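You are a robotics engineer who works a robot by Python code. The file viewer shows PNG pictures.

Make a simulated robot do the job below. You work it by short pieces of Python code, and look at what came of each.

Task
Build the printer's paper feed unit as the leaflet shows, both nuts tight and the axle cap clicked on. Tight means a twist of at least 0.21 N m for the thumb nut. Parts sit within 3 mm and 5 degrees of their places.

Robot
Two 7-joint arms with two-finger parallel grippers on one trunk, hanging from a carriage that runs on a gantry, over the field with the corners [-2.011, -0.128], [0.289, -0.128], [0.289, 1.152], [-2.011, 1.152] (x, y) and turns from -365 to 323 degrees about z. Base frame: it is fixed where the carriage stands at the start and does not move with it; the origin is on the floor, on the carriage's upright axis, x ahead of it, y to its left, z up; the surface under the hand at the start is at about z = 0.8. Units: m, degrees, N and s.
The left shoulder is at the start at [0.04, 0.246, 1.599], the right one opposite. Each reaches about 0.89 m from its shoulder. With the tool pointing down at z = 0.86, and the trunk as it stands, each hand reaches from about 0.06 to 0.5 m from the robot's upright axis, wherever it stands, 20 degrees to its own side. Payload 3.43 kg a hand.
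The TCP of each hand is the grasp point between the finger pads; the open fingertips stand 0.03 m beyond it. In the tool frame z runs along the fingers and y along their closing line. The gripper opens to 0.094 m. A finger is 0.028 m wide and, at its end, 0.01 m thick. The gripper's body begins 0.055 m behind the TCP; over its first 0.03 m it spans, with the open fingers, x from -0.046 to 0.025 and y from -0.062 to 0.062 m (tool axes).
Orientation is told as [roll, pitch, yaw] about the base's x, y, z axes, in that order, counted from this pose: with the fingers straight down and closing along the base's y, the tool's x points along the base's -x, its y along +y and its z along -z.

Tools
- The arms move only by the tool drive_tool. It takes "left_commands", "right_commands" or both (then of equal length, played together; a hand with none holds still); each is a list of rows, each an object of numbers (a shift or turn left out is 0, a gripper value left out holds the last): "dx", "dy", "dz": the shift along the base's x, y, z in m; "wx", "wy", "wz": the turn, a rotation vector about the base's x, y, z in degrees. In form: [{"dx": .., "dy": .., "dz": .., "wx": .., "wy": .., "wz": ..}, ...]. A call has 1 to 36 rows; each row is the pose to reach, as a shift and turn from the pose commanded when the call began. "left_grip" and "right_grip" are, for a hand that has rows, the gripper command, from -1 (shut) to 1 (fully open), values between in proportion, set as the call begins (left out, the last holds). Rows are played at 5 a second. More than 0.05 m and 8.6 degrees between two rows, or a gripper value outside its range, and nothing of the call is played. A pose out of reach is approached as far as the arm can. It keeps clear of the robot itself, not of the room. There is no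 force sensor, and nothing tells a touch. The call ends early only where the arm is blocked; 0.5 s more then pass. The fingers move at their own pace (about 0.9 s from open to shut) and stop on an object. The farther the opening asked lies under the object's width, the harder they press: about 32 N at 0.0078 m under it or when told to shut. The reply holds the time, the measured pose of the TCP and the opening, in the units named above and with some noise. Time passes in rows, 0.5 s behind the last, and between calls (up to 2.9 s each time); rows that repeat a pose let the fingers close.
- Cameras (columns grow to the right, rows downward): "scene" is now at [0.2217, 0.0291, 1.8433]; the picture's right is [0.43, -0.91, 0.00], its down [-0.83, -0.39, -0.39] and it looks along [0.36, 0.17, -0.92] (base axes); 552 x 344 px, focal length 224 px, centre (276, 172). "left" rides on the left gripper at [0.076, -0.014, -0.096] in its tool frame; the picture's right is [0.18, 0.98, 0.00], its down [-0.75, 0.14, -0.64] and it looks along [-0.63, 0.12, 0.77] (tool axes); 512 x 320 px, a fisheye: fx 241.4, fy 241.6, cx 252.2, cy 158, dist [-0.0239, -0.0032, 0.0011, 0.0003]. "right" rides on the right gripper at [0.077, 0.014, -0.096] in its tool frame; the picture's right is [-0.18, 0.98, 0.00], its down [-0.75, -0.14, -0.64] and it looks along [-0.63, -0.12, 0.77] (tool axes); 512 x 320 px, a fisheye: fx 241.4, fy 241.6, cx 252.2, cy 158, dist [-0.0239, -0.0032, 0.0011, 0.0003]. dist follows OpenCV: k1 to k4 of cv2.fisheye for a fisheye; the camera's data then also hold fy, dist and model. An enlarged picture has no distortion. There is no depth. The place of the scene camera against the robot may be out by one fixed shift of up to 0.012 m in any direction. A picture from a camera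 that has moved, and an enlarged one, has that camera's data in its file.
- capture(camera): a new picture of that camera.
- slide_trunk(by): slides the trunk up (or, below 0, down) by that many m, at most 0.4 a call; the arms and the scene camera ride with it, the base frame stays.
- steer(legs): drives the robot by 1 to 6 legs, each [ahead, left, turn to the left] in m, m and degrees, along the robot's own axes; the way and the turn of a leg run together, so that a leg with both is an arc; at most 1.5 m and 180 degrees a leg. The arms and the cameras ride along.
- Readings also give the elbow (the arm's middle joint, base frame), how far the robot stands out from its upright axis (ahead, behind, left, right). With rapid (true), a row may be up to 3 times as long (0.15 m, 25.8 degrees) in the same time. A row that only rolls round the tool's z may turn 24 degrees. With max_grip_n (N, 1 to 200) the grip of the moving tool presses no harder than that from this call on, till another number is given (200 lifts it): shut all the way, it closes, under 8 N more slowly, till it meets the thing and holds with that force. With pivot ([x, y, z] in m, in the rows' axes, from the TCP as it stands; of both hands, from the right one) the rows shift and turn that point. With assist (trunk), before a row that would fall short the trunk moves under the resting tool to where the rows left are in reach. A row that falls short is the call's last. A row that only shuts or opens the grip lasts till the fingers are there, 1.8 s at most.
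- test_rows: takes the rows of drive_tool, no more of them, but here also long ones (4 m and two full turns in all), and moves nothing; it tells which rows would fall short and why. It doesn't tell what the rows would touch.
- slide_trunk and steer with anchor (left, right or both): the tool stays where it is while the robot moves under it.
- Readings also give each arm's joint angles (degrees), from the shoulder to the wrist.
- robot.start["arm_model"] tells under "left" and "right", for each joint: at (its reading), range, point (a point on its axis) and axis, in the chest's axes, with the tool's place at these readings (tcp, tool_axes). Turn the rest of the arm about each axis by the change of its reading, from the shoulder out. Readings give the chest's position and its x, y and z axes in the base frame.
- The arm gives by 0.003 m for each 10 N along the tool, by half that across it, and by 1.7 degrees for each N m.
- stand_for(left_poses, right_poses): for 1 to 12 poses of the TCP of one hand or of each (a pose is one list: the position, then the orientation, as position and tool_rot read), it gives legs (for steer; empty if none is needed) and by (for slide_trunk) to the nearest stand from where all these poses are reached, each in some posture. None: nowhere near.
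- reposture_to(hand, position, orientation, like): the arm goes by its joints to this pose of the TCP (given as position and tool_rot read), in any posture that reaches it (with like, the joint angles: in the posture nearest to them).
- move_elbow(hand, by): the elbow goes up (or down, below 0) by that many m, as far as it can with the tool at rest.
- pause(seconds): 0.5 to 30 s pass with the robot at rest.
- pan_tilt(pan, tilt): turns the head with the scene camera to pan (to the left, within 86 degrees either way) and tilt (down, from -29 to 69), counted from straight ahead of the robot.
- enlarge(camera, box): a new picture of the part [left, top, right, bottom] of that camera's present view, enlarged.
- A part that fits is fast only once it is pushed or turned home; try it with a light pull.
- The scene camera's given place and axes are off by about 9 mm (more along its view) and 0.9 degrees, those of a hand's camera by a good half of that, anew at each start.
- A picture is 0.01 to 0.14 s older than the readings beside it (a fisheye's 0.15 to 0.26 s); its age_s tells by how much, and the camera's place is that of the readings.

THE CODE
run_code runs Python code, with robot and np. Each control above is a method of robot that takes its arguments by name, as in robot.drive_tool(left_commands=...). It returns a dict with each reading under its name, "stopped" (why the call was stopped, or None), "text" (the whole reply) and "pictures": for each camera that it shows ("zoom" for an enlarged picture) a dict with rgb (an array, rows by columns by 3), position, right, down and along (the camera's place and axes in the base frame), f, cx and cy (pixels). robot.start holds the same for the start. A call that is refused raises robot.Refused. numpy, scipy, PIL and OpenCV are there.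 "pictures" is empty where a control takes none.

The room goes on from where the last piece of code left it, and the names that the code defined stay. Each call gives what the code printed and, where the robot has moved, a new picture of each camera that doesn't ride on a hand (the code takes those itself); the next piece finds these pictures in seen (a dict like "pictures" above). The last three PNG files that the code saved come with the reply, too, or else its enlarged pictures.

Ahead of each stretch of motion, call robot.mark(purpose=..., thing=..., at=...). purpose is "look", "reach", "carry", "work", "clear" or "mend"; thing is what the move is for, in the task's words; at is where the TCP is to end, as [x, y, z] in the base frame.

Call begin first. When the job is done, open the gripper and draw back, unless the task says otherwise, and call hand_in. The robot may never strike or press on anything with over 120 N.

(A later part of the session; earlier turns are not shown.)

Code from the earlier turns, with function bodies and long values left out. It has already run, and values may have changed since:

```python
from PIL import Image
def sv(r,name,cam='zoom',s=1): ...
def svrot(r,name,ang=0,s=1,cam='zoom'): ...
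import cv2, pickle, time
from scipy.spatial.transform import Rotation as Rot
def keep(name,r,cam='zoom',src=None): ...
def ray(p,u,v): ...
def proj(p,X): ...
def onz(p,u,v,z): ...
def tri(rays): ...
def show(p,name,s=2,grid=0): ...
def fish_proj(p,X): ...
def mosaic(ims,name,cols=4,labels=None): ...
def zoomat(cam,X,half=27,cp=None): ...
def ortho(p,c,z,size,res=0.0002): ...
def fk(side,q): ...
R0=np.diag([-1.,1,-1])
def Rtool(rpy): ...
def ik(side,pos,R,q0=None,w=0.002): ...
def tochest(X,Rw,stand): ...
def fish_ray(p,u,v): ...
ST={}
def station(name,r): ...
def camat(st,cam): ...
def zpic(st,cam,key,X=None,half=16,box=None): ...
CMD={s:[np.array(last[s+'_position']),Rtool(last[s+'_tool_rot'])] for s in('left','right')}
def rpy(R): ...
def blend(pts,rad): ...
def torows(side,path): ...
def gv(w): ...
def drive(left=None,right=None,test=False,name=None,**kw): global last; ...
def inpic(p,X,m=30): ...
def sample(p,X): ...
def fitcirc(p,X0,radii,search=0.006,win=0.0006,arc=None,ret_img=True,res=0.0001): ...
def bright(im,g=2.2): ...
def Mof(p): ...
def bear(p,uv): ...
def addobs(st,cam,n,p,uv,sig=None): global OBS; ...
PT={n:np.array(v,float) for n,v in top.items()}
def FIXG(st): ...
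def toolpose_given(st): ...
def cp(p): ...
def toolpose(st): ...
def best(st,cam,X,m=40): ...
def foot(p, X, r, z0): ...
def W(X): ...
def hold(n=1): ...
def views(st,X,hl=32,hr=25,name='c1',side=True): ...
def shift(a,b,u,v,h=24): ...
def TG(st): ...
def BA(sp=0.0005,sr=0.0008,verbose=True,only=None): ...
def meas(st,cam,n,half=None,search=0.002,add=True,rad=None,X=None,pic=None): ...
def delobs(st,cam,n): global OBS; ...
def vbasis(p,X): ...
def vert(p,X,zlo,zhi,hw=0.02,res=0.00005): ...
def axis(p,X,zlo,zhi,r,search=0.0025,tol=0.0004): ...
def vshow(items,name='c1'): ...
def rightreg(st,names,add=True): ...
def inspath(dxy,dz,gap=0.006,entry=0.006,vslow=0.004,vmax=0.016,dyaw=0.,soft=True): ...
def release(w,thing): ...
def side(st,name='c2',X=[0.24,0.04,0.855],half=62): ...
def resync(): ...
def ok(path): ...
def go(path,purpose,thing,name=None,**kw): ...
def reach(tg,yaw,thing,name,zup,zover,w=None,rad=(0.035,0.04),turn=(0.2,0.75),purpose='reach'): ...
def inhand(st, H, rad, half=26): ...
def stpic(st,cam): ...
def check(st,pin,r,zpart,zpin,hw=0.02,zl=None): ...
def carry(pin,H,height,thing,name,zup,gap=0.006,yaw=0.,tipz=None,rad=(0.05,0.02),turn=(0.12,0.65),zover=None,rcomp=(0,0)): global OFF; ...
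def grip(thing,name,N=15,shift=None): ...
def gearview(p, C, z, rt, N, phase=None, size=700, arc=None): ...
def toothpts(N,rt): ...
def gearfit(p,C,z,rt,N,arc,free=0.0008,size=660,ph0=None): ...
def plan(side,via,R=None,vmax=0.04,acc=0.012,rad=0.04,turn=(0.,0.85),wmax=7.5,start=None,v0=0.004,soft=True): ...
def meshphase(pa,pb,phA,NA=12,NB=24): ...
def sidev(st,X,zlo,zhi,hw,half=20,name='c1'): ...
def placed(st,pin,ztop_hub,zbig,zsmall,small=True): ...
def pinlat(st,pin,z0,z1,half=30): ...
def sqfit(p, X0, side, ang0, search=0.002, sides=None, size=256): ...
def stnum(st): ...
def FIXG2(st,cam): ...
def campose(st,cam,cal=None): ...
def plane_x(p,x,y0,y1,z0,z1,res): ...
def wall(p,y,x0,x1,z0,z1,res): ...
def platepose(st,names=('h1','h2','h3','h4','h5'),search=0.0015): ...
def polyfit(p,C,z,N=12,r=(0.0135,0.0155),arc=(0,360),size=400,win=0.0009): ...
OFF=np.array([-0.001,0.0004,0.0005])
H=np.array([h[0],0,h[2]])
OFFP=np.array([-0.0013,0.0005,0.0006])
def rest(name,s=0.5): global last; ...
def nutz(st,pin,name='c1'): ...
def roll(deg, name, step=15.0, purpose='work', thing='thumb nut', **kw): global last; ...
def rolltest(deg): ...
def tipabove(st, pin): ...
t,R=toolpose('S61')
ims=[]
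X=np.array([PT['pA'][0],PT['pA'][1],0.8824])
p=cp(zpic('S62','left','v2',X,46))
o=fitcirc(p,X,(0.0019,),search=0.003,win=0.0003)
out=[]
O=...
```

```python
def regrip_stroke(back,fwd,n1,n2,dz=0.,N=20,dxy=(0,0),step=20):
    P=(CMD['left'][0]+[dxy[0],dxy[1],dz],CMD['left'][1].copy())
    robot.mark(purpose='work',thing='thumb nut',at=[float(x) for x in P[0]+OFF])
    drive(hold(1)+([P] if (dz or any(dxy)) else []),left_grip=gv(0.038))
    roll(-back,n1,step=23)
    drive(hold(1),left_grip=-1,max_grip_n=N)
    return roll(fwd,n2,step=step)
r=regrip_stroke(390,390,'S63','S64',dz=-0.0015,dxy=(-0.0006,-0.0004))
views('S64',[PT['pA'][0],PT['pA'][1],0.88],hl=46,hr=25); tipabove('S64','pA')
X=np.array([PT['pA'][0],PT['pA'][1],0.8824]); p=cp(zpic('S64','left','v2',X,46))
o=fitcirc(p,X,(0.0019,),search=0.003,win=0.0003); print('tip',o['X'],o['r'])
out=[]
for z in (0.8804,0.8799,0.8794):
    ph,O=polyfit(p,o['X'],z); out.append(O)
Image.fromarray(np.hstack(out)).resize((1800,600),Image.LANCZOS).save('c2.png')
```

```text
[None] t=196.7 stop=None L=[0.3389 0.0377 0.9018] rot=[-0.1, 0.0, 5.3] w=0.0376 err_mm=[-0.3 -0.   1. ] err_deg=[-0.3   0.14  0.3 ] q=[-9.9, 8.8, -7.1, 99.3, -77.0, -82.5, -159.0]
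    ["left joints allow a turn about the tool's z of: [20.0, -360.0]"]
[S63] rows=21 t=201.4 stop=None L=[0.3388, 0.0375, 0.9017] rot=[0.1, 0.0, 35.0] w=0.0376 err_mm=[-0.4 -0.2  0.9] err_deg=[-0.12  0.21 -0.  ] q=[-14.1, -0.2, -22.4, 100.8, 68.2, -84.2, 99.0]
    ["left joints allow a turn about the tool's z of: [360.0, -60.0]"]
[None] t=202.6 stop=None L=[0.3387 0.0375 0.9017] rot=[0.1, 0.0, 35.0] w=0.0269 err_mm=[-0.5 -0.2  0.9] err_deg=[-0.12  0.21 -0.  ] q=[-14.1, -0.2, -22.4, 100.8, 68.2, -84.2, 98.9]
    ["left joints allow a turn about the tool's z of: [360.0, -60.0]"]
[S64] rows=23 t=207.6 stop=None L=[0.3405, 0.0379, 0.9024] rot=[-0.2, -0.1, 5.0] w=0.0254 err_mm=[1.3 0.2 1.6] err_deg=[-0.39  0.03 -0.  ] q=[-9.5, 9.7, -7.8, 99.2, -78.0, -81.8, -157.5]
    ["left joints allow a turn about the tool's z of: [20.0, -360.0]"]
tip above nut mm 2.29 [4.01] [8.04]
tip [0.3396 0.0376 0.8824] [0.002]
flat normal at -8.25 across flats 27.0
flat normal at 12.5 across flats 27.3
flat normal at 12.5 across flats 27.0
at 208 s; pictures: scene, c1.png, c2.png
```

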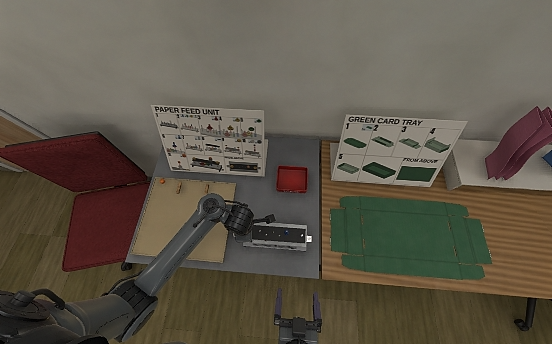

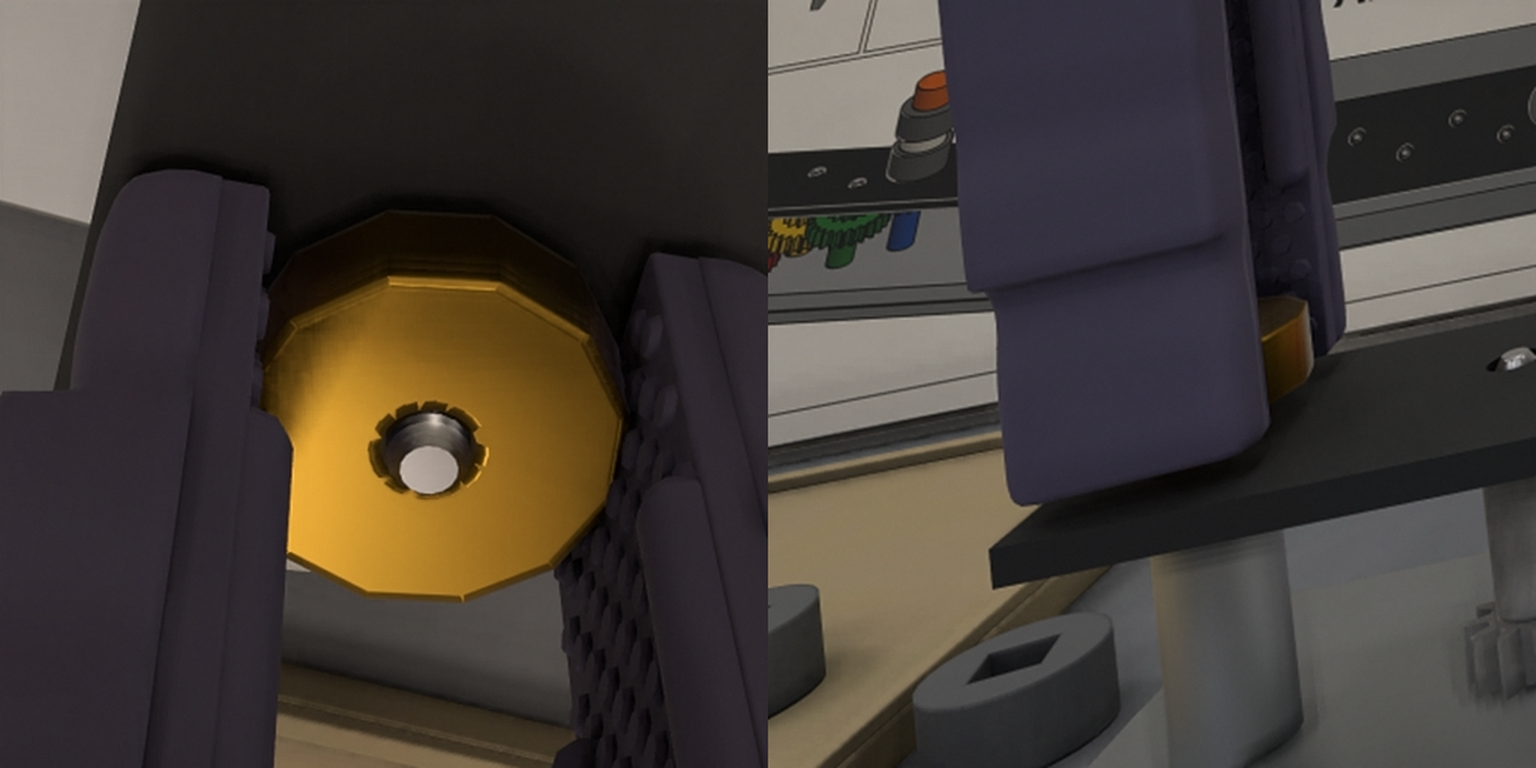

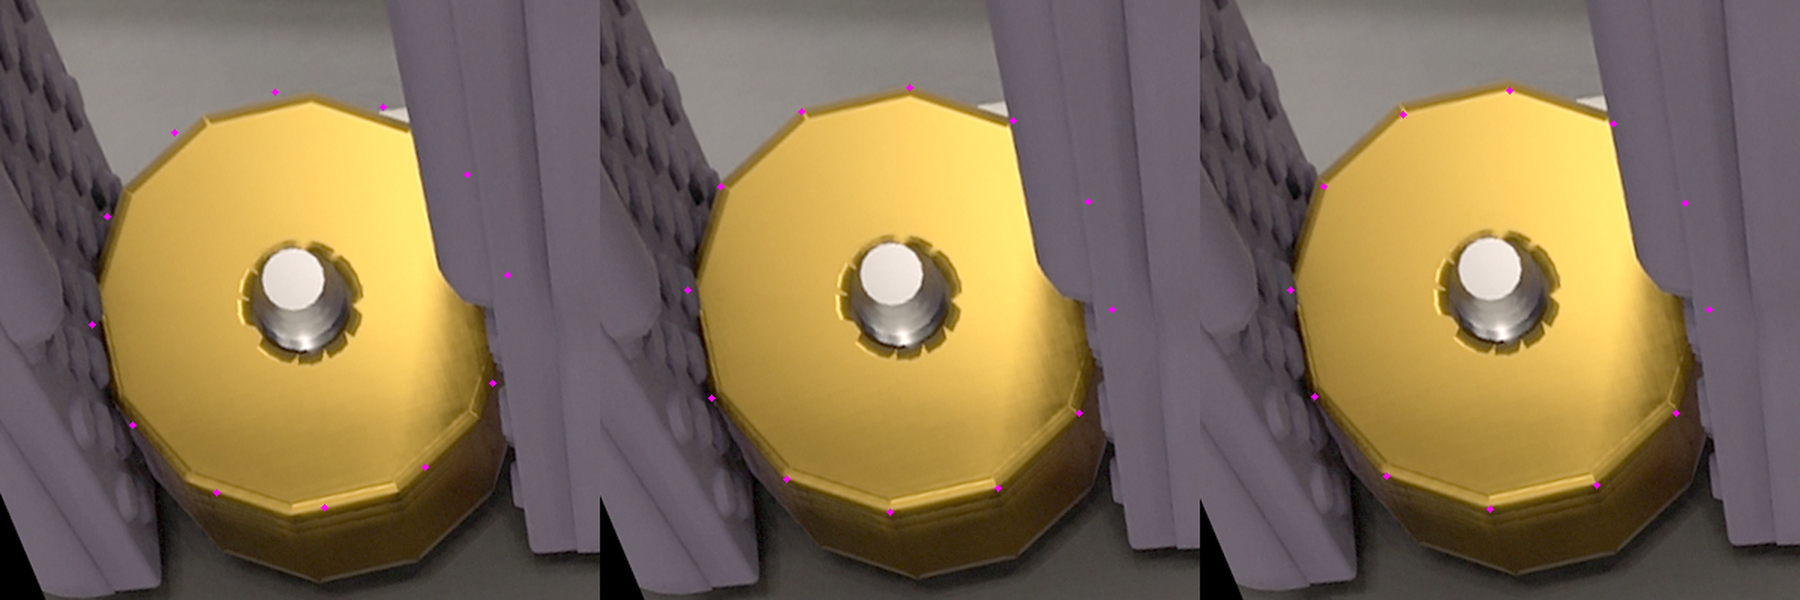

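```python
def nutstate(st,pin,name='c2',z=None):
    X=PT[pin].copy(); dz=tipabove(st,pin); p=cp(zpic(st,'left','v2',X,46))
    o=fitcirc(p,X,(0.0019,),search=0.003,win=0.0003); t,R=toolpose(st)
    ph,O=polyfit(p,o['X'],z or X[2]-dz-0.0004); y=rpy(R)[2]; print('hand yaw',round(y,2),'nut rel',round((ph-y+15)%30-15,2),'tip',o['X'])
    return O
r=regrip_stroke(360,120,'S65','S66',dz=-0.0005)
O=nutstate('S66','pA'); Image.fromarray(O).resize((700,700),Image.LANCZOS).save('c2.png')
```

```text
[None] t=208.7 stop=None L=[0.3388 0.0386 0.9019] rot=[-0.2, -0.1, 5.0] w=0.0384 err_mm=[-0.4  0.9  1.6] err_deg=[-0.39  0.03 -0.  ] q=[-9.4, 9.2, -7.4, 99.2, -78.5, -82.2, -157.4]
    ["left joints allow a turn about the tool's z of: [20.0, -360.0]"]
[S65] rows=20 t=213.1 stop=None L=[0.3373, 0.0376, 0.9027] rot=[0.1, 0.4, 5.1] w=0.0384 err_mm=[-1.9 -0.1  2.4] err_deg=[-0.14  0.56  0.1 ] q=[-13.8, -1.1, -21.8, 100.5, 70.5, -83.8, 66.1]
    ["left joints allow a turn about the tool's z of: [360.0, -60.0]"]
[None] t=214.5 stop=None L=[0.3372 0.0379 0.9026] rot=[0.1, 0.2, 5.1] w=0.0252 err_mm=[-2.   0.2  2.3] err_deg=[-0.12  0.36  0.1 ] q=[-13.6, -0.7, -22.4, 100.3, 71.0, -84.0, 66.2]
    ["left joints allow a turn about the tool's z of: [360.0, -60.0]"]
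[S66] rows=9 t=216.6 stop=None L=[0.3392, 0.0392, 0.901] rot=[0.1, 0.7, -114.8] w=0.0252 err_mm=[-0.   1.5  0.7] err_deg=[ 0.39 -0.24  0.2 ] q=[-19.6, 4.8, -16.0, 106.1, 13.3, -86.6, -1.2]
    ["left joints allow a turn about the tool's z of: [260.0, -240.0]"]
tip above nut mm 1.32 [3.98] [7.88]
flat normal at 1.0 across flats 28.4
hand yaw -114.84 nut rel -4.16 tip [0.3389 0.0382 0.8824]
at 217 s; pictures: scene, c2.png
```

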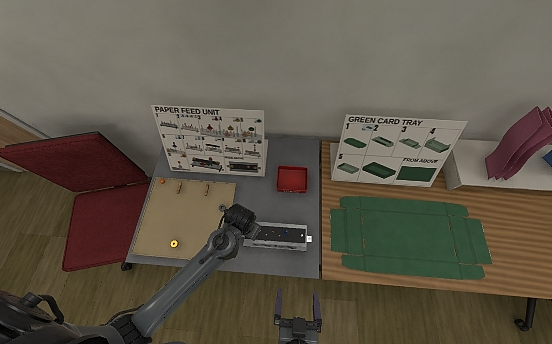

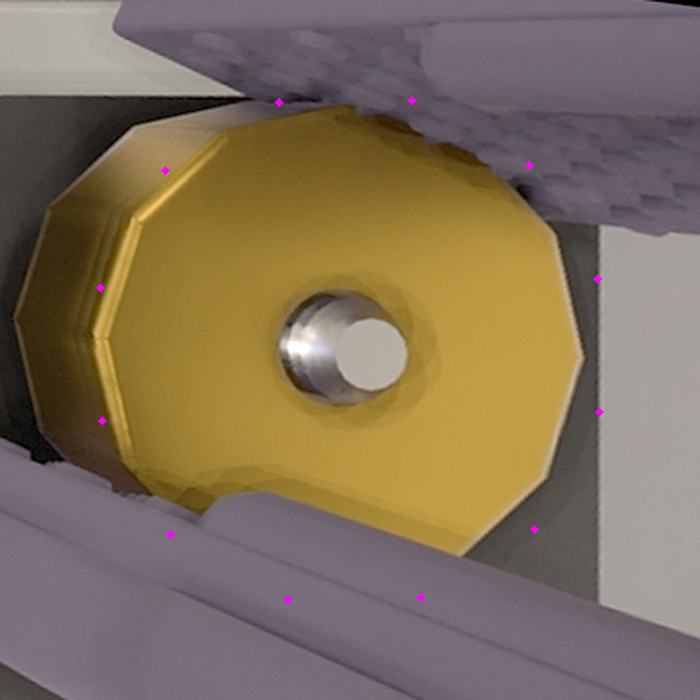

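```python
def nutpic(sts,pin,name='c1'):
    ims=[]
    for st in sts:
        t,R=toolpose(st); X=PT[pin]-[0,0,0.003]
        p=cp(ST[st]['pics'][('left','v2')]) if ('left','v2') in ST[st]['pics'] else cp(zpic(st,'left','v2',PT[pin],46))
        # top view in the hand's own axes
        u=(np.arange(500)-249.5)*0.04/500; A,B=np.meshgrid(u,u); ex=-R[:,0].copy(); ex[2]=0; ex/=np.linalg.norm(ex); ey=np.array([-ex[1],ex[0],0])
        G=X+(-B[...,None])*ex+(-A[...,None])*ey; ims.append(bright(np.clip(sample(p,G),0,255).astype(np.uint8)))
    Image.fromarray(np.hstack(ims)).save(name+'.png')
r=roll(90,'S67',step=15)
nutpic(['S64','S66','S67'],'pA')
```

```text
[S67] rows=9 t=218.7 stop=None L=[0.3392, 0.039, 0.9005] rot=[-0.4, 0.4, 154.9] w=0.0252 err_mm=[-0.   1.3  0.2] err_deg=[-0.01 -0.38 -0.1 ] q=[-18.4, 5.1, -8.1, 105.2, -30.1, -86.1, -55.5]
    ["left joints allow a turn about the tool's z of: [170.0, -330.0]"]
at 219 s; pictures: scene, c1.png
```

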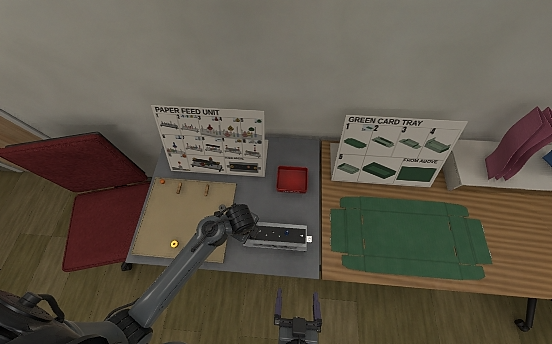

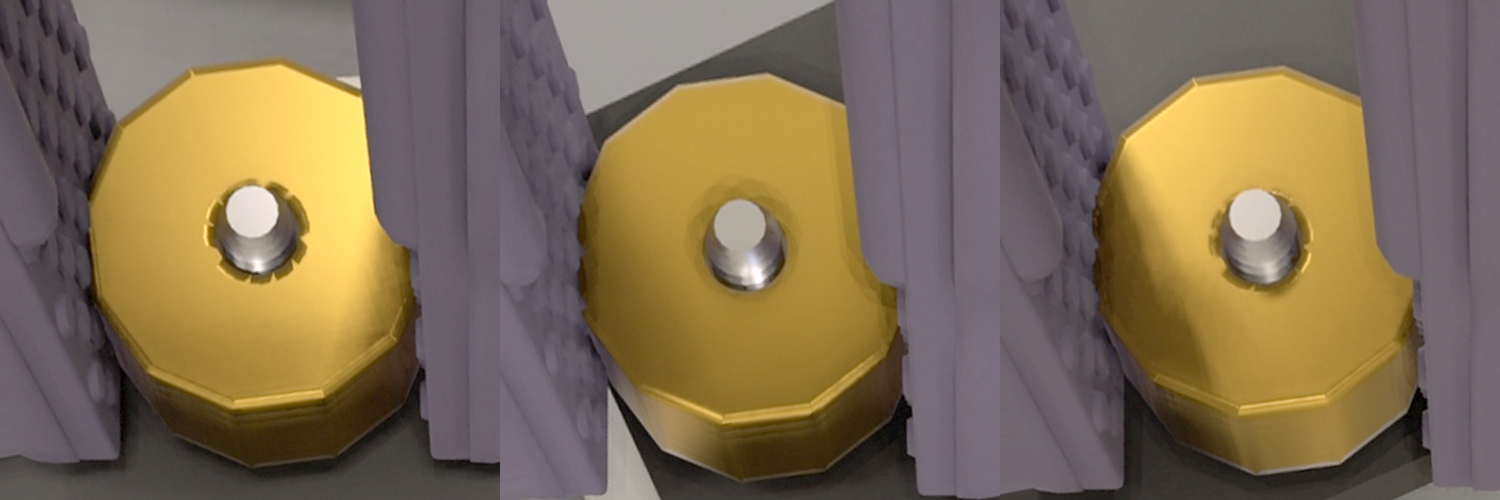

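```python
r=roll(70,'S68',step=13)
nutpic(['S66','S67','S68'],'pA')
```

```text
[S68] rows=8 t=220.7 stop=None L=[0.3379, 0.0383, 0.9008] rot=[-0.5, 0.1, 85.2] w=0.0252 err_mm=[-1.3  0.6  0.5] err_deg=[-0.34 -0.34  0.2 ] q=[-13.0, 6.8, -5.7, 101.3, -64.2, -84.6, -93.3]
    ["left joints allow a turn about the tool's z of: [100.0, -340.0]"]
at 221 s; pictures: scene, c1.png
```

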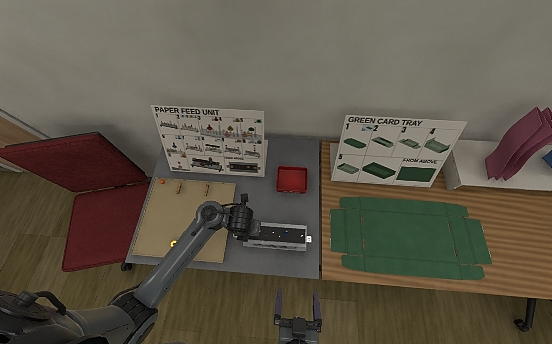

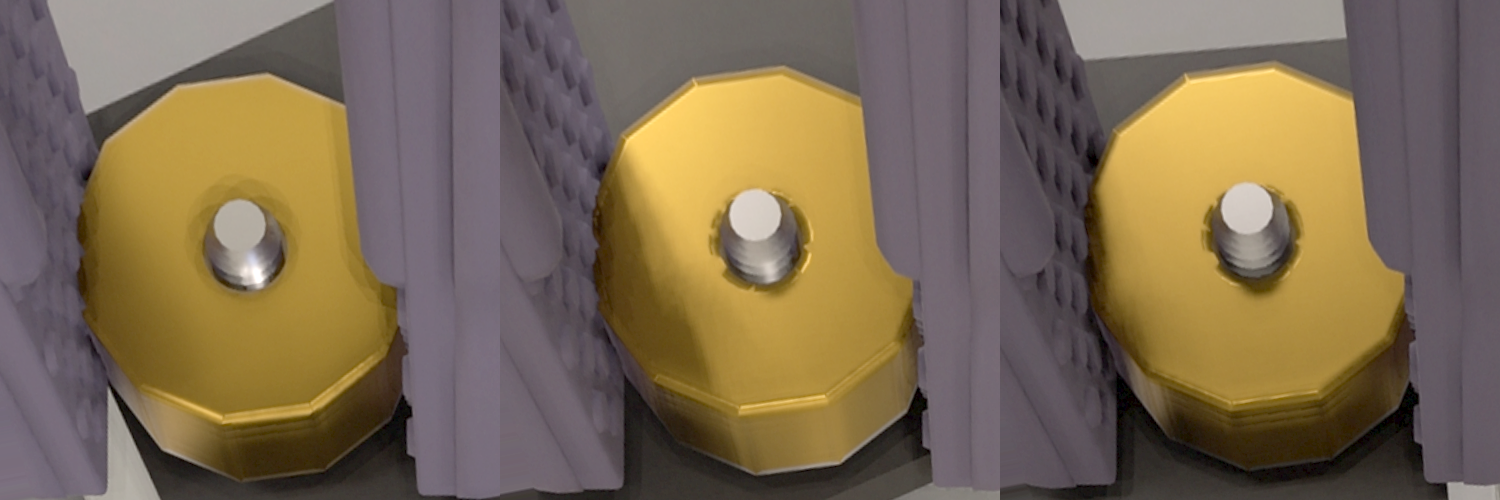

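```python
r=roll(80,'S69',step=13)
nutpic(['S64','S68','S69'],'pA'); tipabove('S69','pA'); nutz('S69','pA','c2')
```

```text
[S69] rows=8 t=222.9 stop=None L=[0.3386, 0.0385, 0.9007] rot=[0.1, -0.1, 5.3] w=0.0253 err_mm=[-0.6  0.8  0.4] err_deg=[-0.09  0.06  0.3 ] q=[-9.7, 8.6, -6.8, 99.0, -77.3, -82.6, -159.1]
    ["left joints allow a turn about the tool's z of: [20.0, -360.0]"]
tip above nut mm 3.05 [3.97] [7.91]
tool [0.3385 0.0379 0.9008] [ 0.15 -0.12  5.32]
at 223 s; pictures: scene, c1.png, c2.png
```

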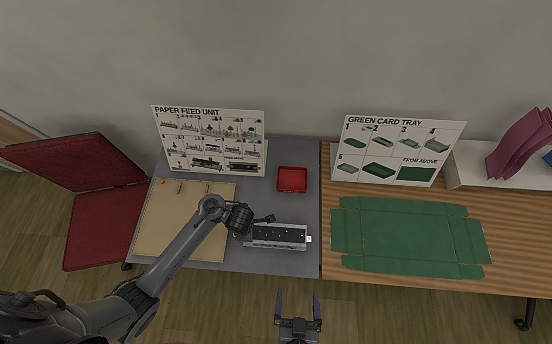

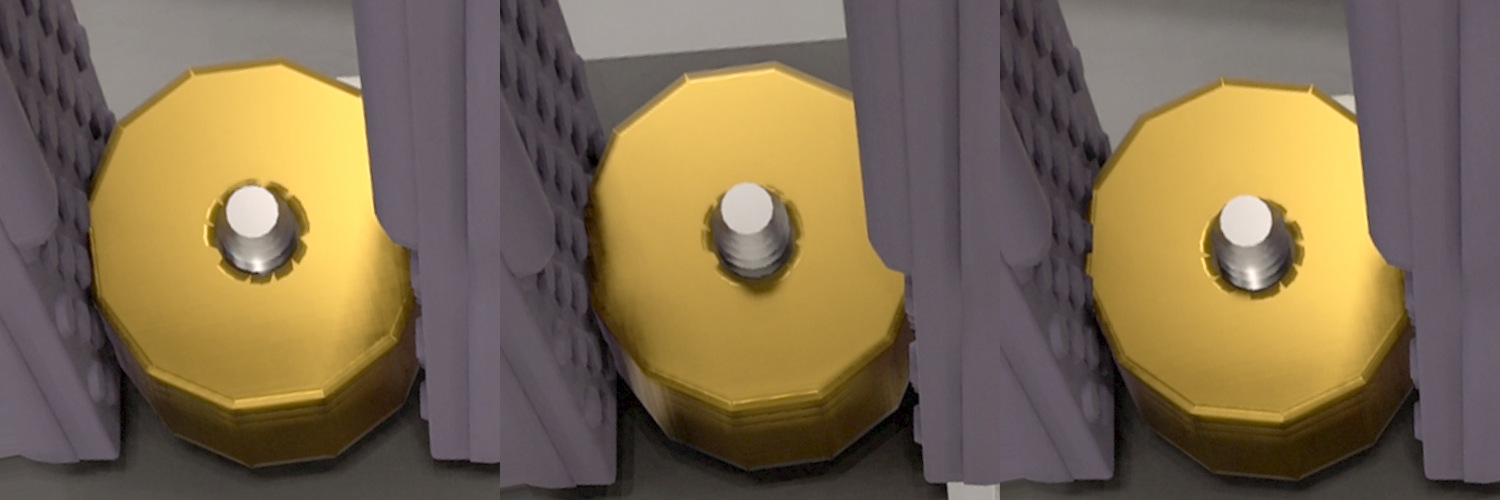

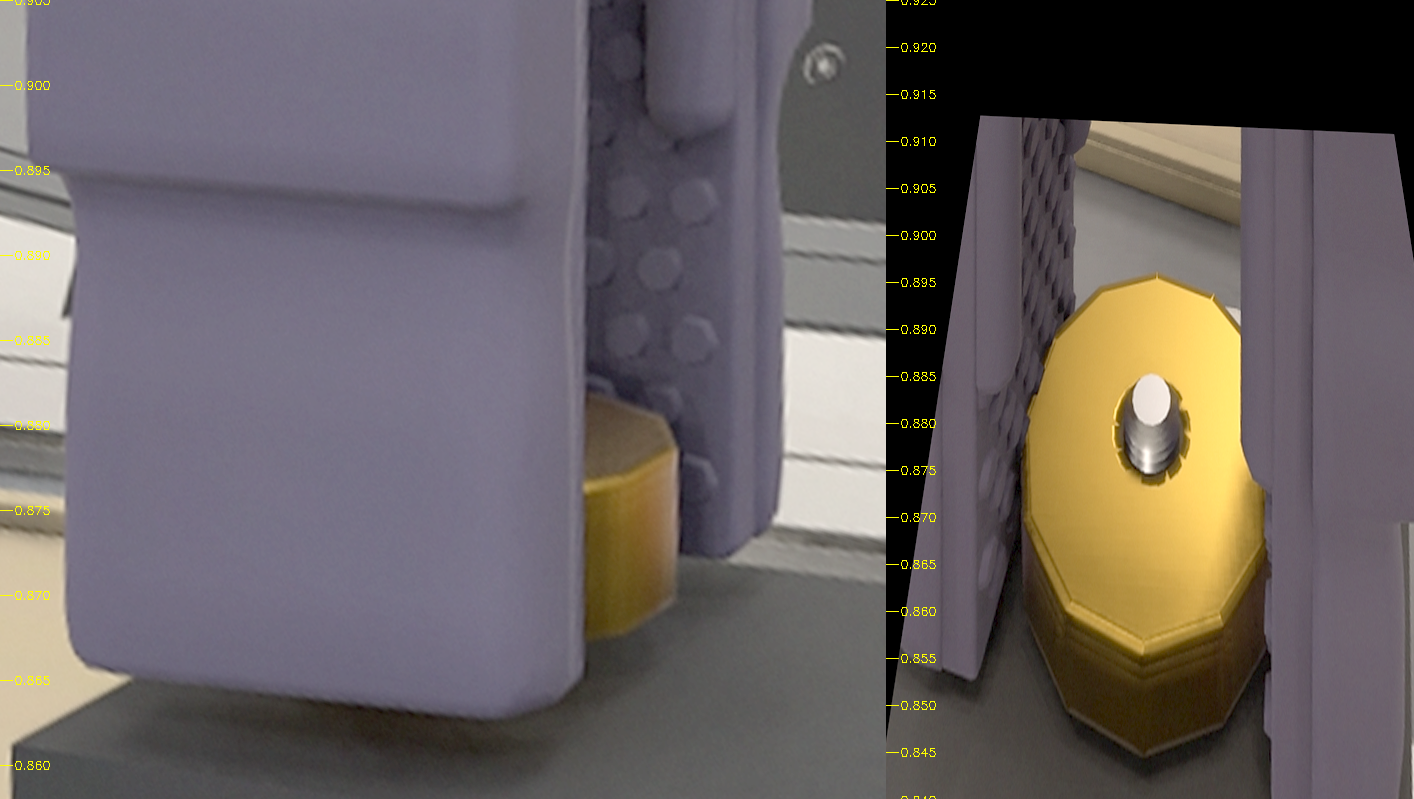

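```python
r=roll(14,'S70',step=5)
nutpic(['S68','S69','S70'],'pA')
ys=[]
for i in range(8):
    q=robot.capture(camera='scene'); ys.append(q['left_tool_rot'][2])
print(ys, rpy(CMD['left'][1]))
```

```text
[S70] rows=4 t=224.2 stop=None L=[0.3386, 0.0384, 0.9007] rot=[0.1, -0.2, -8.4] w=0.027 err_mm=[-0.6  0.7  0.4] err_deg=[-0.13 -0.06  0.6 ] q=[-7.5, 11.6, -10.3, 98.0, -82.2, -79.9, -164.2]
    ["left joints allow a turn about the tool's z of: [40.0, -360.0]"]
Traceback (most recent call last):
  File "code112", line 5, in <module>
    q=robot.capture(camera='scene'); ys.append(q['left_tool_rot'][2])
                                               ~^^^^^^^^^^^^^^^^^
KeyError: 'left_tool_rot'
at 224 s; pictures: scene, c1.png
```

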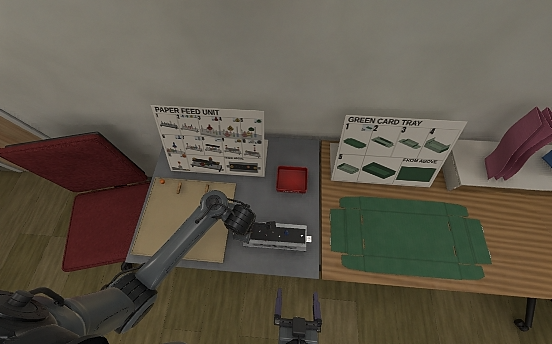

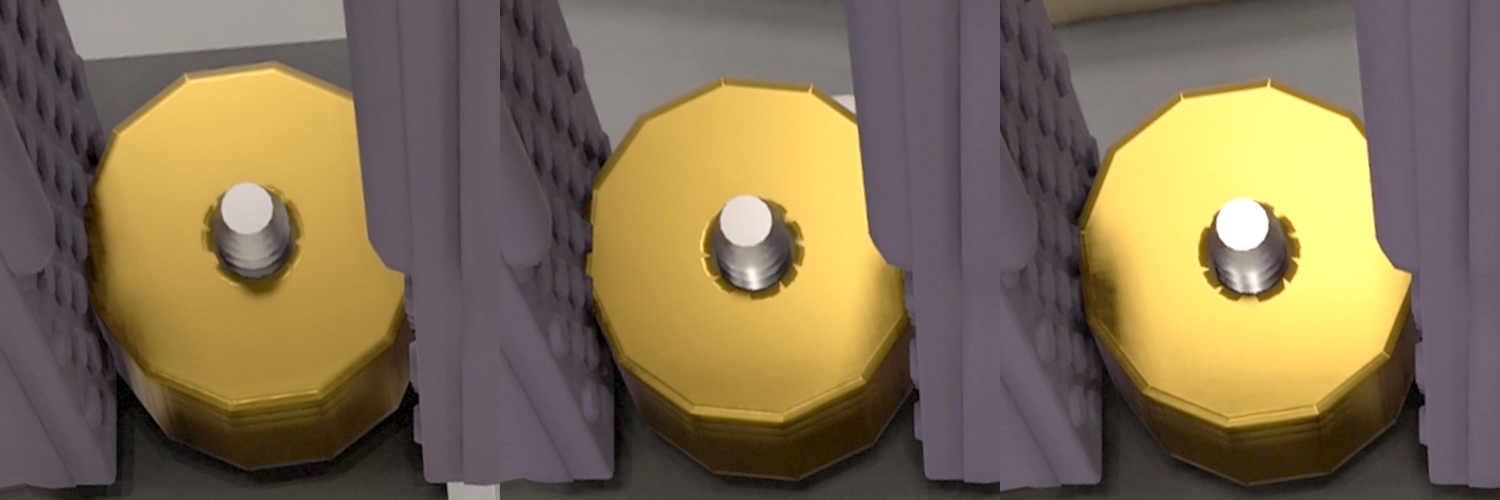

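```python
r=roll(34,'S71',step=6,left_grip=-1,max_grip_n=30)
nutpic(['S69','S70','S71'],'pA'); print(toolpose('S71')[0], rpy(toolpose('S71')[1]), rpy(CMD['left'][1]))
```

```text
[S71] rows=7 t=225.9 stop=None L=[0.3388, 0.039, 0.9012] rot=[0.0, 0.1, -42.1] w=0.0253 err_mm=[-0.4  1.3  0.9] err_deg=[-0.13  0.22  0.9 ] q=[8.5, 31.5, -41.2, 98.7, -78.7, -60.2, -172.0]
    ["left joints allow a turn about the tool's z of: [10.0, -360.0]"]
[0.3386 0.0391 0.9012] [  0.1508   0.0996 -41.9791] [  0.2486   0.0267 -42.9997]
at 226 s; pictures: scene, c1.png
```

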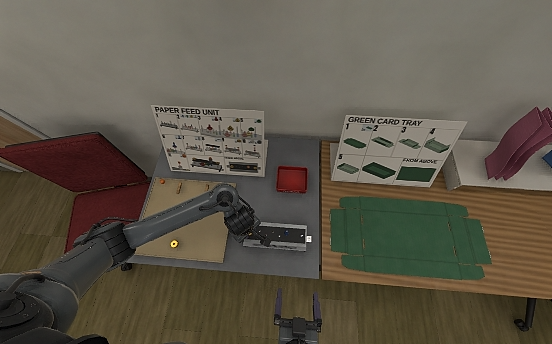

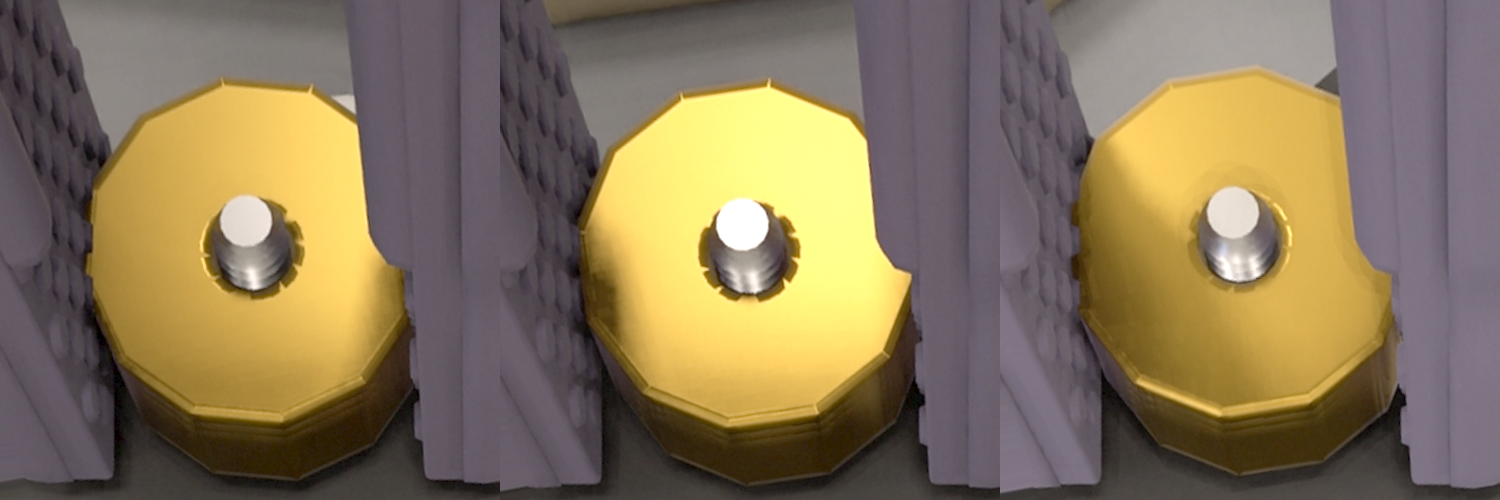

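```python
def torows(side,path):
    p0,Ra=CMD[side]; rows=[]; prev=np.zeros(3)
    for p,R in path:
        d=p-p0; w=np.degrees(Rot.from_matrix(R@Ra.T).as_rotvec()); n=np.linalg.norm(w)
        if n>20: w=min([w+k*360*w/n for k in(-1,0,1)],key=lambda v:np.linalg.norm(v-prev))
        prev=w; rows.append(dict(dx=float(d[0]),dy=float(d[1]),dz=float(d[2]),wx=float(w[0]),wy=float(w[1]),wz=float(w[2])))
    return rows
def planyaw(via,dyaw,Rend=None,rad=0.04,turn=(0.,0.92),wmax=8.4,vmax=0.042,acc=0.012,start=None):
    # like plan(), with a long turn about the upright (dyaw, unwrapped, + = anticlockwise)
    p0,Ra=CMD['left'] if start is None else start
    Rend=Rend if Rend is not None else Rot.from_euler('z',dyaw,degrees=True).as_matrix()@Ra
    rest_=Rot.from_matrix(Rend@(Rot.from_euler('z',dyaw,degrees=True).as_matrix()@Ra).T).as_rotvec()
    P=blend([p0]+list(via),rad); s=np.r_[0,np.cumsum(np.linalg.norm(np.diff(P,axis=0),axis=1))]; L=s[-1]
    g=L*(1-np.linspace(1,0,2500)**3); v=np.minimum(vmax,np.minimum(np.sqrt(0.004**2+2*acc*g),np.sqrt(0.003**2+2*0.6*acc*(L-g)))); v=np.minimum(v,0.00005+1.1*(L-g))
    t=np.r_[0,np.cumsum(np.diff(g)/(0.5*(v[1:]+v[:-1])))]; N=int(np.ceil(t[-1]))
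    x=np.linspace(0,1,400); sp=np.clip(np.minimum(x/0.05+0.25,(1-x)/0.09+0.05),0,1); U=np.r_[0,np.cumsum(sp[1:]+sp[:-1])]; U/=U[-1]
    while True:
        k=np.arange(1,N+1)/N; u=np.interp((k-turn[0])/(turn[1]-turn[0]),x,U)
        if np.max(np.diff(np.r_[0,u]))*abs(dyaw)<=wmax: break
        N+=1
    ss=np.interp(k*t[-1],t,g)
    return [(np.array([np.interp(a,s,P[:,j]) for j in range(3)]),Rot.from_rotvec(rest_*w).as_matrix()@Rot.from_euler('z',dyaw*w,degrees=True).as_matrix()@Ra) for a,w in zip(ss,u)]
print(OFF,OFFP,R0.round(3))
c=CMD['left'][0]; tg=np.array([PT['nut1'][0],PT['nut1'][1],0.8412])
for yw in(191.5,161.5):
    path=planyaw([[c[0],c[1],0.945],W([tg[0],tg[1],0.905]),W(tg)],yw+43,Rtool([0,0,yw]),rad=[0.025,0.04])
    print(yw,len(path),ok(path) if len(path)<=36 else None)
    print(np.round([p[0] for p in path[:8]],4))
```

```text
[-0.0013  0.0005  0.0006] [-0.0013  0.0005  0.0006] [[-1.  0.  0.]
 [ 0.  1.  0.]
 [ 0.  0. -1.]]
191.5 33 True
[[0.3392 0.0377 0.9039]
 [0.3392 0.0377 0.9105]
 [0.3392 0.0377 0.9202]
 [0.3415 0.0382 0.9326]
 [0.3535 0.0407 0.9416]
 [0.3719 0.0445 0.9404]
 [0.3924 0.0487 0.9375]
 [0.413  0.053  0.9347]]
161.5 28 True
[[0.3392 0.0377 0.9048]
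 [0.3392 0.0377 0.9136]
 [0.3397 0.0378 0.9266]
 [0.3489 0.0398 0.9402]
 [0.3697 0.0441 0.9407]
 [0.3938 0.049  0.9373]
 [0.4181 0.0541 0.9339]
 [0.4424 0.0591 0.9305]]
at 226 s; pictures: scene
```

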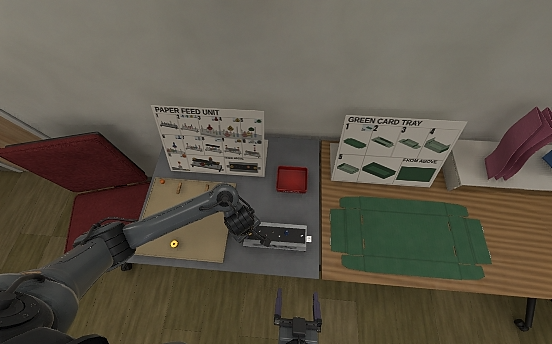

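```python
def wrows(poses):
    p0,Ra=CMD['left']; rows=[]
    for p,y in poses:
        d=np.array(p)-p0; w=np.degrees(Rot.from_matrix(Rtool([0,0,y])@Ra.T).as_rotvec()); rows.append(dict(dx=float(d[0]),dy=float(d[1]),dz=float(d[2]),wx=float(w[0]),wy=float(w[1]),wz=float(w[2])))
    return rows
B=W([PT['pB'][0],PT['pB'][1],0.903]); Bu=B+[0,0,0.03]
pre=[([0.34,0.038,0.94],-10),([0.5,0.07,0.93],90),([0.6275,0.098,0.9],161.5),([0.6275,0.098,0.841],161.5)]
for y0 in(360,380,400,420,440,460):
    ch=pre+[([0.6,0.09,0.94],200),([0.4,0.06,0.96],(200+y0)/2),([0.2,0.04,0.965],y0-20),(Bu,y0),(B,y0)]
    r=robot.test_rows(left_commands=wrows(ch)); print(y0,r['text'][:300])
```

```text
360 left hand would fall short: row 3, 4, 5, 6 (row 3: joint 3, 7 at its end (1 is at the shoulder); short by 0.074 m and 153.0 degrees; another posture of the arm reaches the last pose; with assist the robot looks for a place from which the rows are in reach)
380 left hand would fall short: row 3, 4, 5, 6 (row 3: joint 3, 7 at its end (1 is at the shoulder); short by 0.074 m and 153.0 degrees; another posture of the arm reaches the last pose; with assist the robot looks for a place from which the rows are in reach)
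400 left hand would fall short: row 3, 4, 5, 6 (row 3: joint 3, 7 at its end (1 is at the shoulder); short by 0.074 m and 153.0 degrees; another posture of the arm reaches the last pose; with assist the robot looks for a place from which the rows are in reach)
420 left hand would fall short: row 3, 4, 5, 6 (row 3: joint 3, 7 at its end (1 is at the shoulder); short by 0.074 m and 153.0 degrees; another posture of the arm reaches the last pose; with assist the robot looks for a place from which the rows are in reach)
440 left hand would fall short: row 3, 4, 5, 6 (row 3: joint 3, 7 at its end (1 is at the shoulder); short by 0.074 m and 153.0 degrees; another posture of the arm reaches the last pose; with assist the robot looks for a place from which the rows are in reach)
460 left hand would fall short: row 3, 4, 5, 6 (row 3: joint 3, 7 at its end (1 is at the shoulder); short by 0.074 m and 153.0 degrees; another posture of the arm reaches the last pose; with assist the robot looks for a place from which the rows are in reach)
at 226 s; pictures: scene
```

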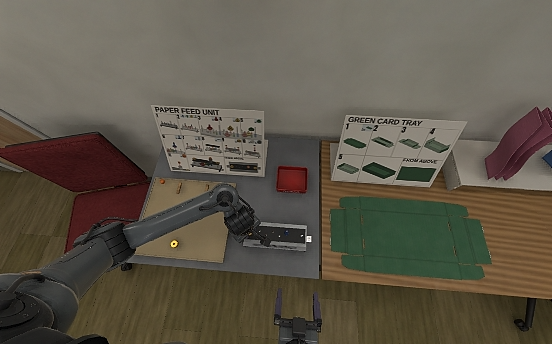

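```python
release(0.044,'thumb nut')
c=CMD['left'][0]; tg=np.array([PT['nut1'][0],PT['nut1'][1],0.8412]); yw=161.5
path=planyaw([[c[0],c[1],0.945],W([tg[0],tg[1],0.905]),W(tg)],yw+43,Rtool([0,0,yw]),rad=[0.025,0.04])
r=go(path,'reach','second thumb nut','S72')
X=PT['nut1']; p=cp(zpic('S72','left','nut1',X,46)); o=fitcirc(p,X,(0.0041,),search=0.003); t,R=toolpose('S72'); print(o['X'],o['r'],'in tool',R.T@(o['X']-t),t,rpy(R))
ph,O=polyfit(p,o['X'],X[2]); Image.fromarray(np.hstack([cv2.resize(p['rgb'],(700,700)),cv2.resize(O,(700,700))])).save('c1.png')
sidev('S72',PT['pA'],0.855,0.895,0.026,half=18,name='c2')
```

```text
[None] t=226.7 stop=None L=[0.3388 0.0392 0.9012] rot=[0.0, 0.2, -42.8] w=0.0441 err_mm=[-0.4  1.5  0.9] err_deg=[-0.06  0.3   0.2 ] q=[8.6, 31.5, -41.3, 98.7, -78.7, -60.2, -172.7]
    ["left joints allow a turn about the tool's z of: [10.0, -360.0]"]
[S72] t=232.4 stop=None L=[0.6284 0.0975 0.8413] rot=[0.0, 0.4, 161.6] w=0.0441 err_mm=[-0.4 -0.2  0.7] err_deg=[-0.13 -0.38  0.1 ] q=[-19.8, 69.5, -45.0, 100.1, -26.1, -28.7, -0.6]
    ["left joints allow a turn about the tool's z of: [180.0, -270.0]"]
[0.6281 0.0984 0.8197] [0.0037] in tool [-0.0011 -0.0005  0.0216] [0.6289 0.0976 0.8413] [ -0.0764   0.3772 161.6326]
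flat normal at -11.5 across flats 27.0
at 232 s; pictures: scene, c1.png, c2.png
```

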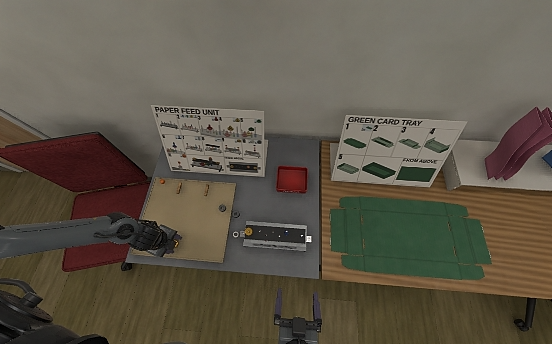

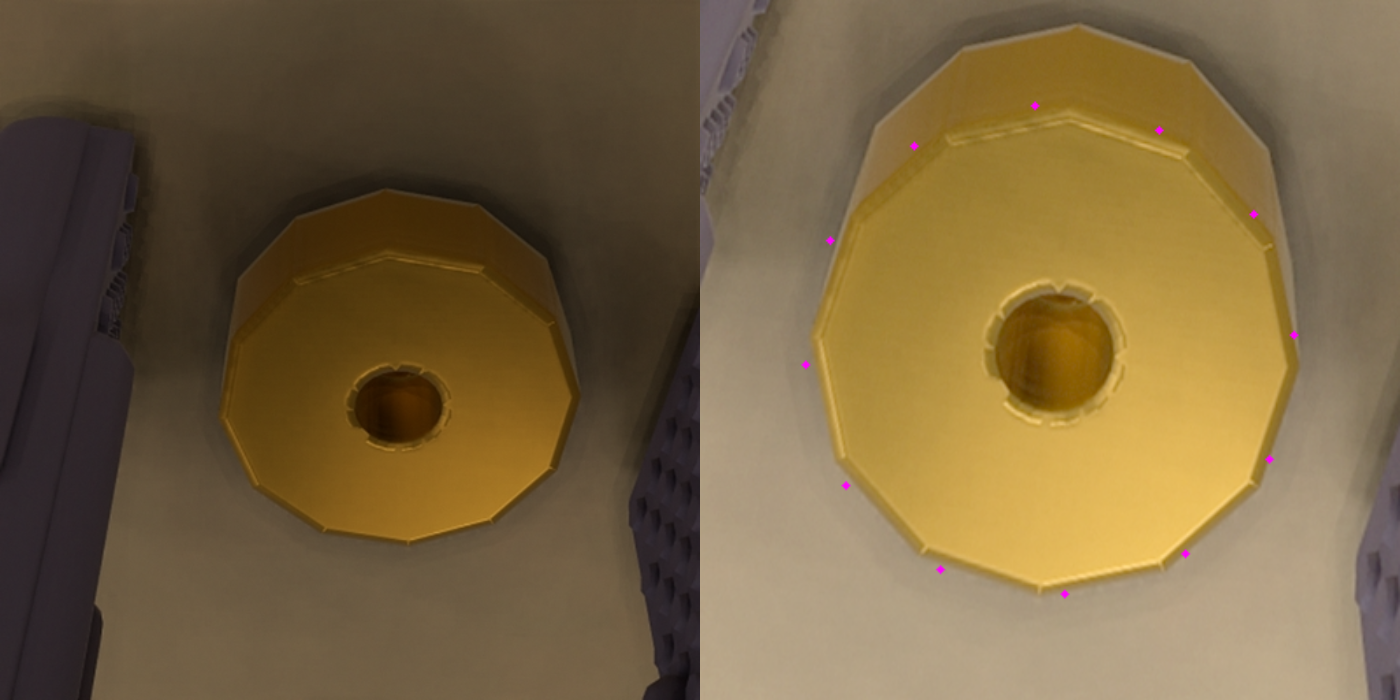

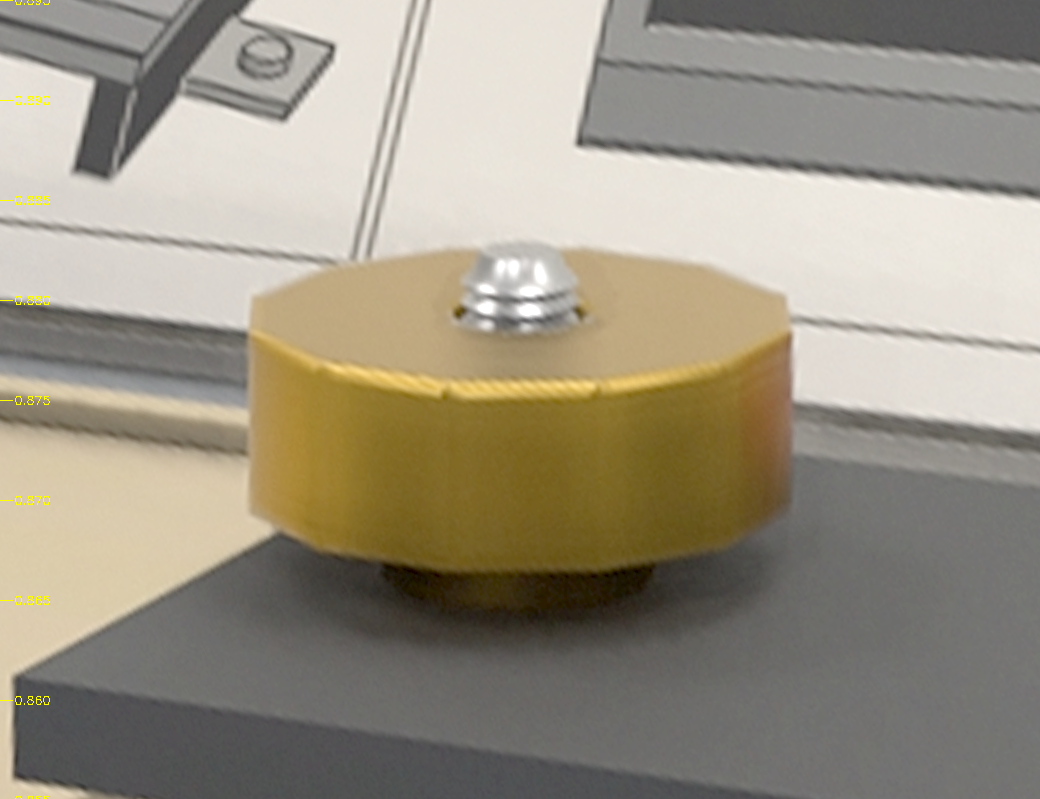

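```python
r=grip('second thumb nut','S73',N=20,shift=np.array([-0.0008,0.0005,0]))
X=PT['nut1']; p=cp(zpic('S73','left','nut1',X,46)); o=fitcirc(p,X,(0.0033,),search=0.002,win=0.0003); t,R=toolpose('S73'); print(o['X'],o['r'],'in tool',R.T@(o['X']-t),t,rpy(R))
O=bright(ortho(p,o['X'],X[2],0.04,0.04/700)).copy(); cv2.drawMarker(O,(350,350),(255,0,255),cv2.MARKER_CROSS,30,1)
Image.fromarray(np.hstack([cv2.resize(p['rgb'],(700,700)),cv2.resize(O,(700,700))])).save('c1.png')
def urows(poses,y_now):
    p0,Ra=CMD['left']; return [dict(dx=float(p[0]-p0[0]),dy=float(p[1]-p0[1]),dz=float(p[2]-p0[2]),wz=float(y-y_now)) for p,y in poses]
for y0 in(360,380,400,420,440,460):
    ch=[([0.62,0.09,0.9],170),([0.55,0.08,0.94],210),([0.4,0.06,0.96],(200+y0)/2),([0.2,0.04,0.965],y0-20),(Bu,y0),(B,y0)]
    r1=robot.test_rows(left_commands=urows(ch,161.5))['text'][:200]
    r2=robot.test_rows(left_commands=urows(ch+[(B,y0-390*k/13) for k in range(1,14)],161.5))['text'][:200]; print(y0,r1,'||',r2)
```

```text
[S73] t=234.0 stop=None L=[0.6266 0.0986 0.842 ] rot=[0.0, 0.4, 161.6] w=0.0273 err_mm=[-1.4  0.4  1.4] err_deg=[-0.13 -0.38  0.1 ] q=[-19.7, 69.4, -45.0, 100.2, -26.2, -28.9, -0.6]
    ["left joints allow a turn about the tool's z of: [180.0, -270.0]"]
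[0.6276 0.0987 0.8197] [0.0034] in tool [0.0003 0.     0.0217] [0.6272 0.0988 0.8414] [ -0.178    0.393  161.5728]
360 left hand would fall short: row 4, 5, 6 (row 4: joint 5, 7 at its end (1 is at the shoulder); short by 0.191 m and 57.0 degrees; another posture of the arm reaches the last pose; with assist the robot || left hand would fall short: row 4, 5, 6, 7, 8 (row 4: joint 5, 7 at its end (1 is at the shoulder); short by 0.191 m and 57.0 degrees; another posture of the arm reaches the last pose; with assist the
380 left hand would fall short: row 3, 4, 5, 6 (row 3: joint 5, 7 at its end (1 is at the shoulder); short by 0.007 m and 4.0 degrees; another posture of the arm reaches the last pose; with assist the rob || left hand would fall short: row 3, 4, 5, 6, 7, 8 (row 3: joint 5, 7 at its end (1 is at the shoulder); short by 0.007 m and 4.0 degrees; another posture of the arm reaches the last pose; with assist t
400 left hand would fall short: row 3, 4, 5, 6 (row 3: joint 5, 7 at its end (1 is at the shoulder); short by 0.017 m and 10.0 degrees; another posture of the arm reaches the last pose; with assist the ro || left hand would fall short: row 3, 4, 5, 6, 7 (row 3: joint 5, 7 at its end (1 is at the shoulder); short by 0.017 m and 10.0 degrees; another posture of the arm reaches the last pose; with assist the
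420 left hand would fall short: row 3, 4, 5, 6 (row 3: joint 5, 7 at its end (1 is at the shoulder); short by 0.027 m and 16.0 degrees; another posture of the arm reaches the last pose; with assist the ro || left hand would fall short: row 3, 4, 5, 6, 7 (row 3: joint 5, 7 at its end (1 is at the shoulder); short by 0.027 m and 16.0 degrees; another posture of the arm reaches the last pose; with assist the
440 left hand would fall short: row 3, 4, 5, 6 (row 3: joint 5, 7 at its end (1 is at the shoulder); short by 0.035 m and 24.0 degrees; another posture of the arm reaches the last pose; with assist the ro || left hand would fall short: row 3, 4, 5, 6 (row 3: joint 5, 7 at its end (1 is at the shoulder); short by 0.035 m and 24.0 degrees; another posture of the arm reaches the last pose; with assist the ro
460 left hand would fall short: row 3, 4, 5, 6 (row 3: joint 5, 7 at its end (1 is at the shoulder); short by 0.042 m and 32.0 degrees; another posture of the arm reaches the last pose; with assist the ro || left hand would fall short: row 3, 4, 5, 6, 7, 8 (row 3: joint 5, 7 at its end (1 is at the shoulder); short by 0.042 m and 32.0 degrees; another posture of the arm reaches the last pose; with assist
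at 234 s; pictures: scene, c1.png
```

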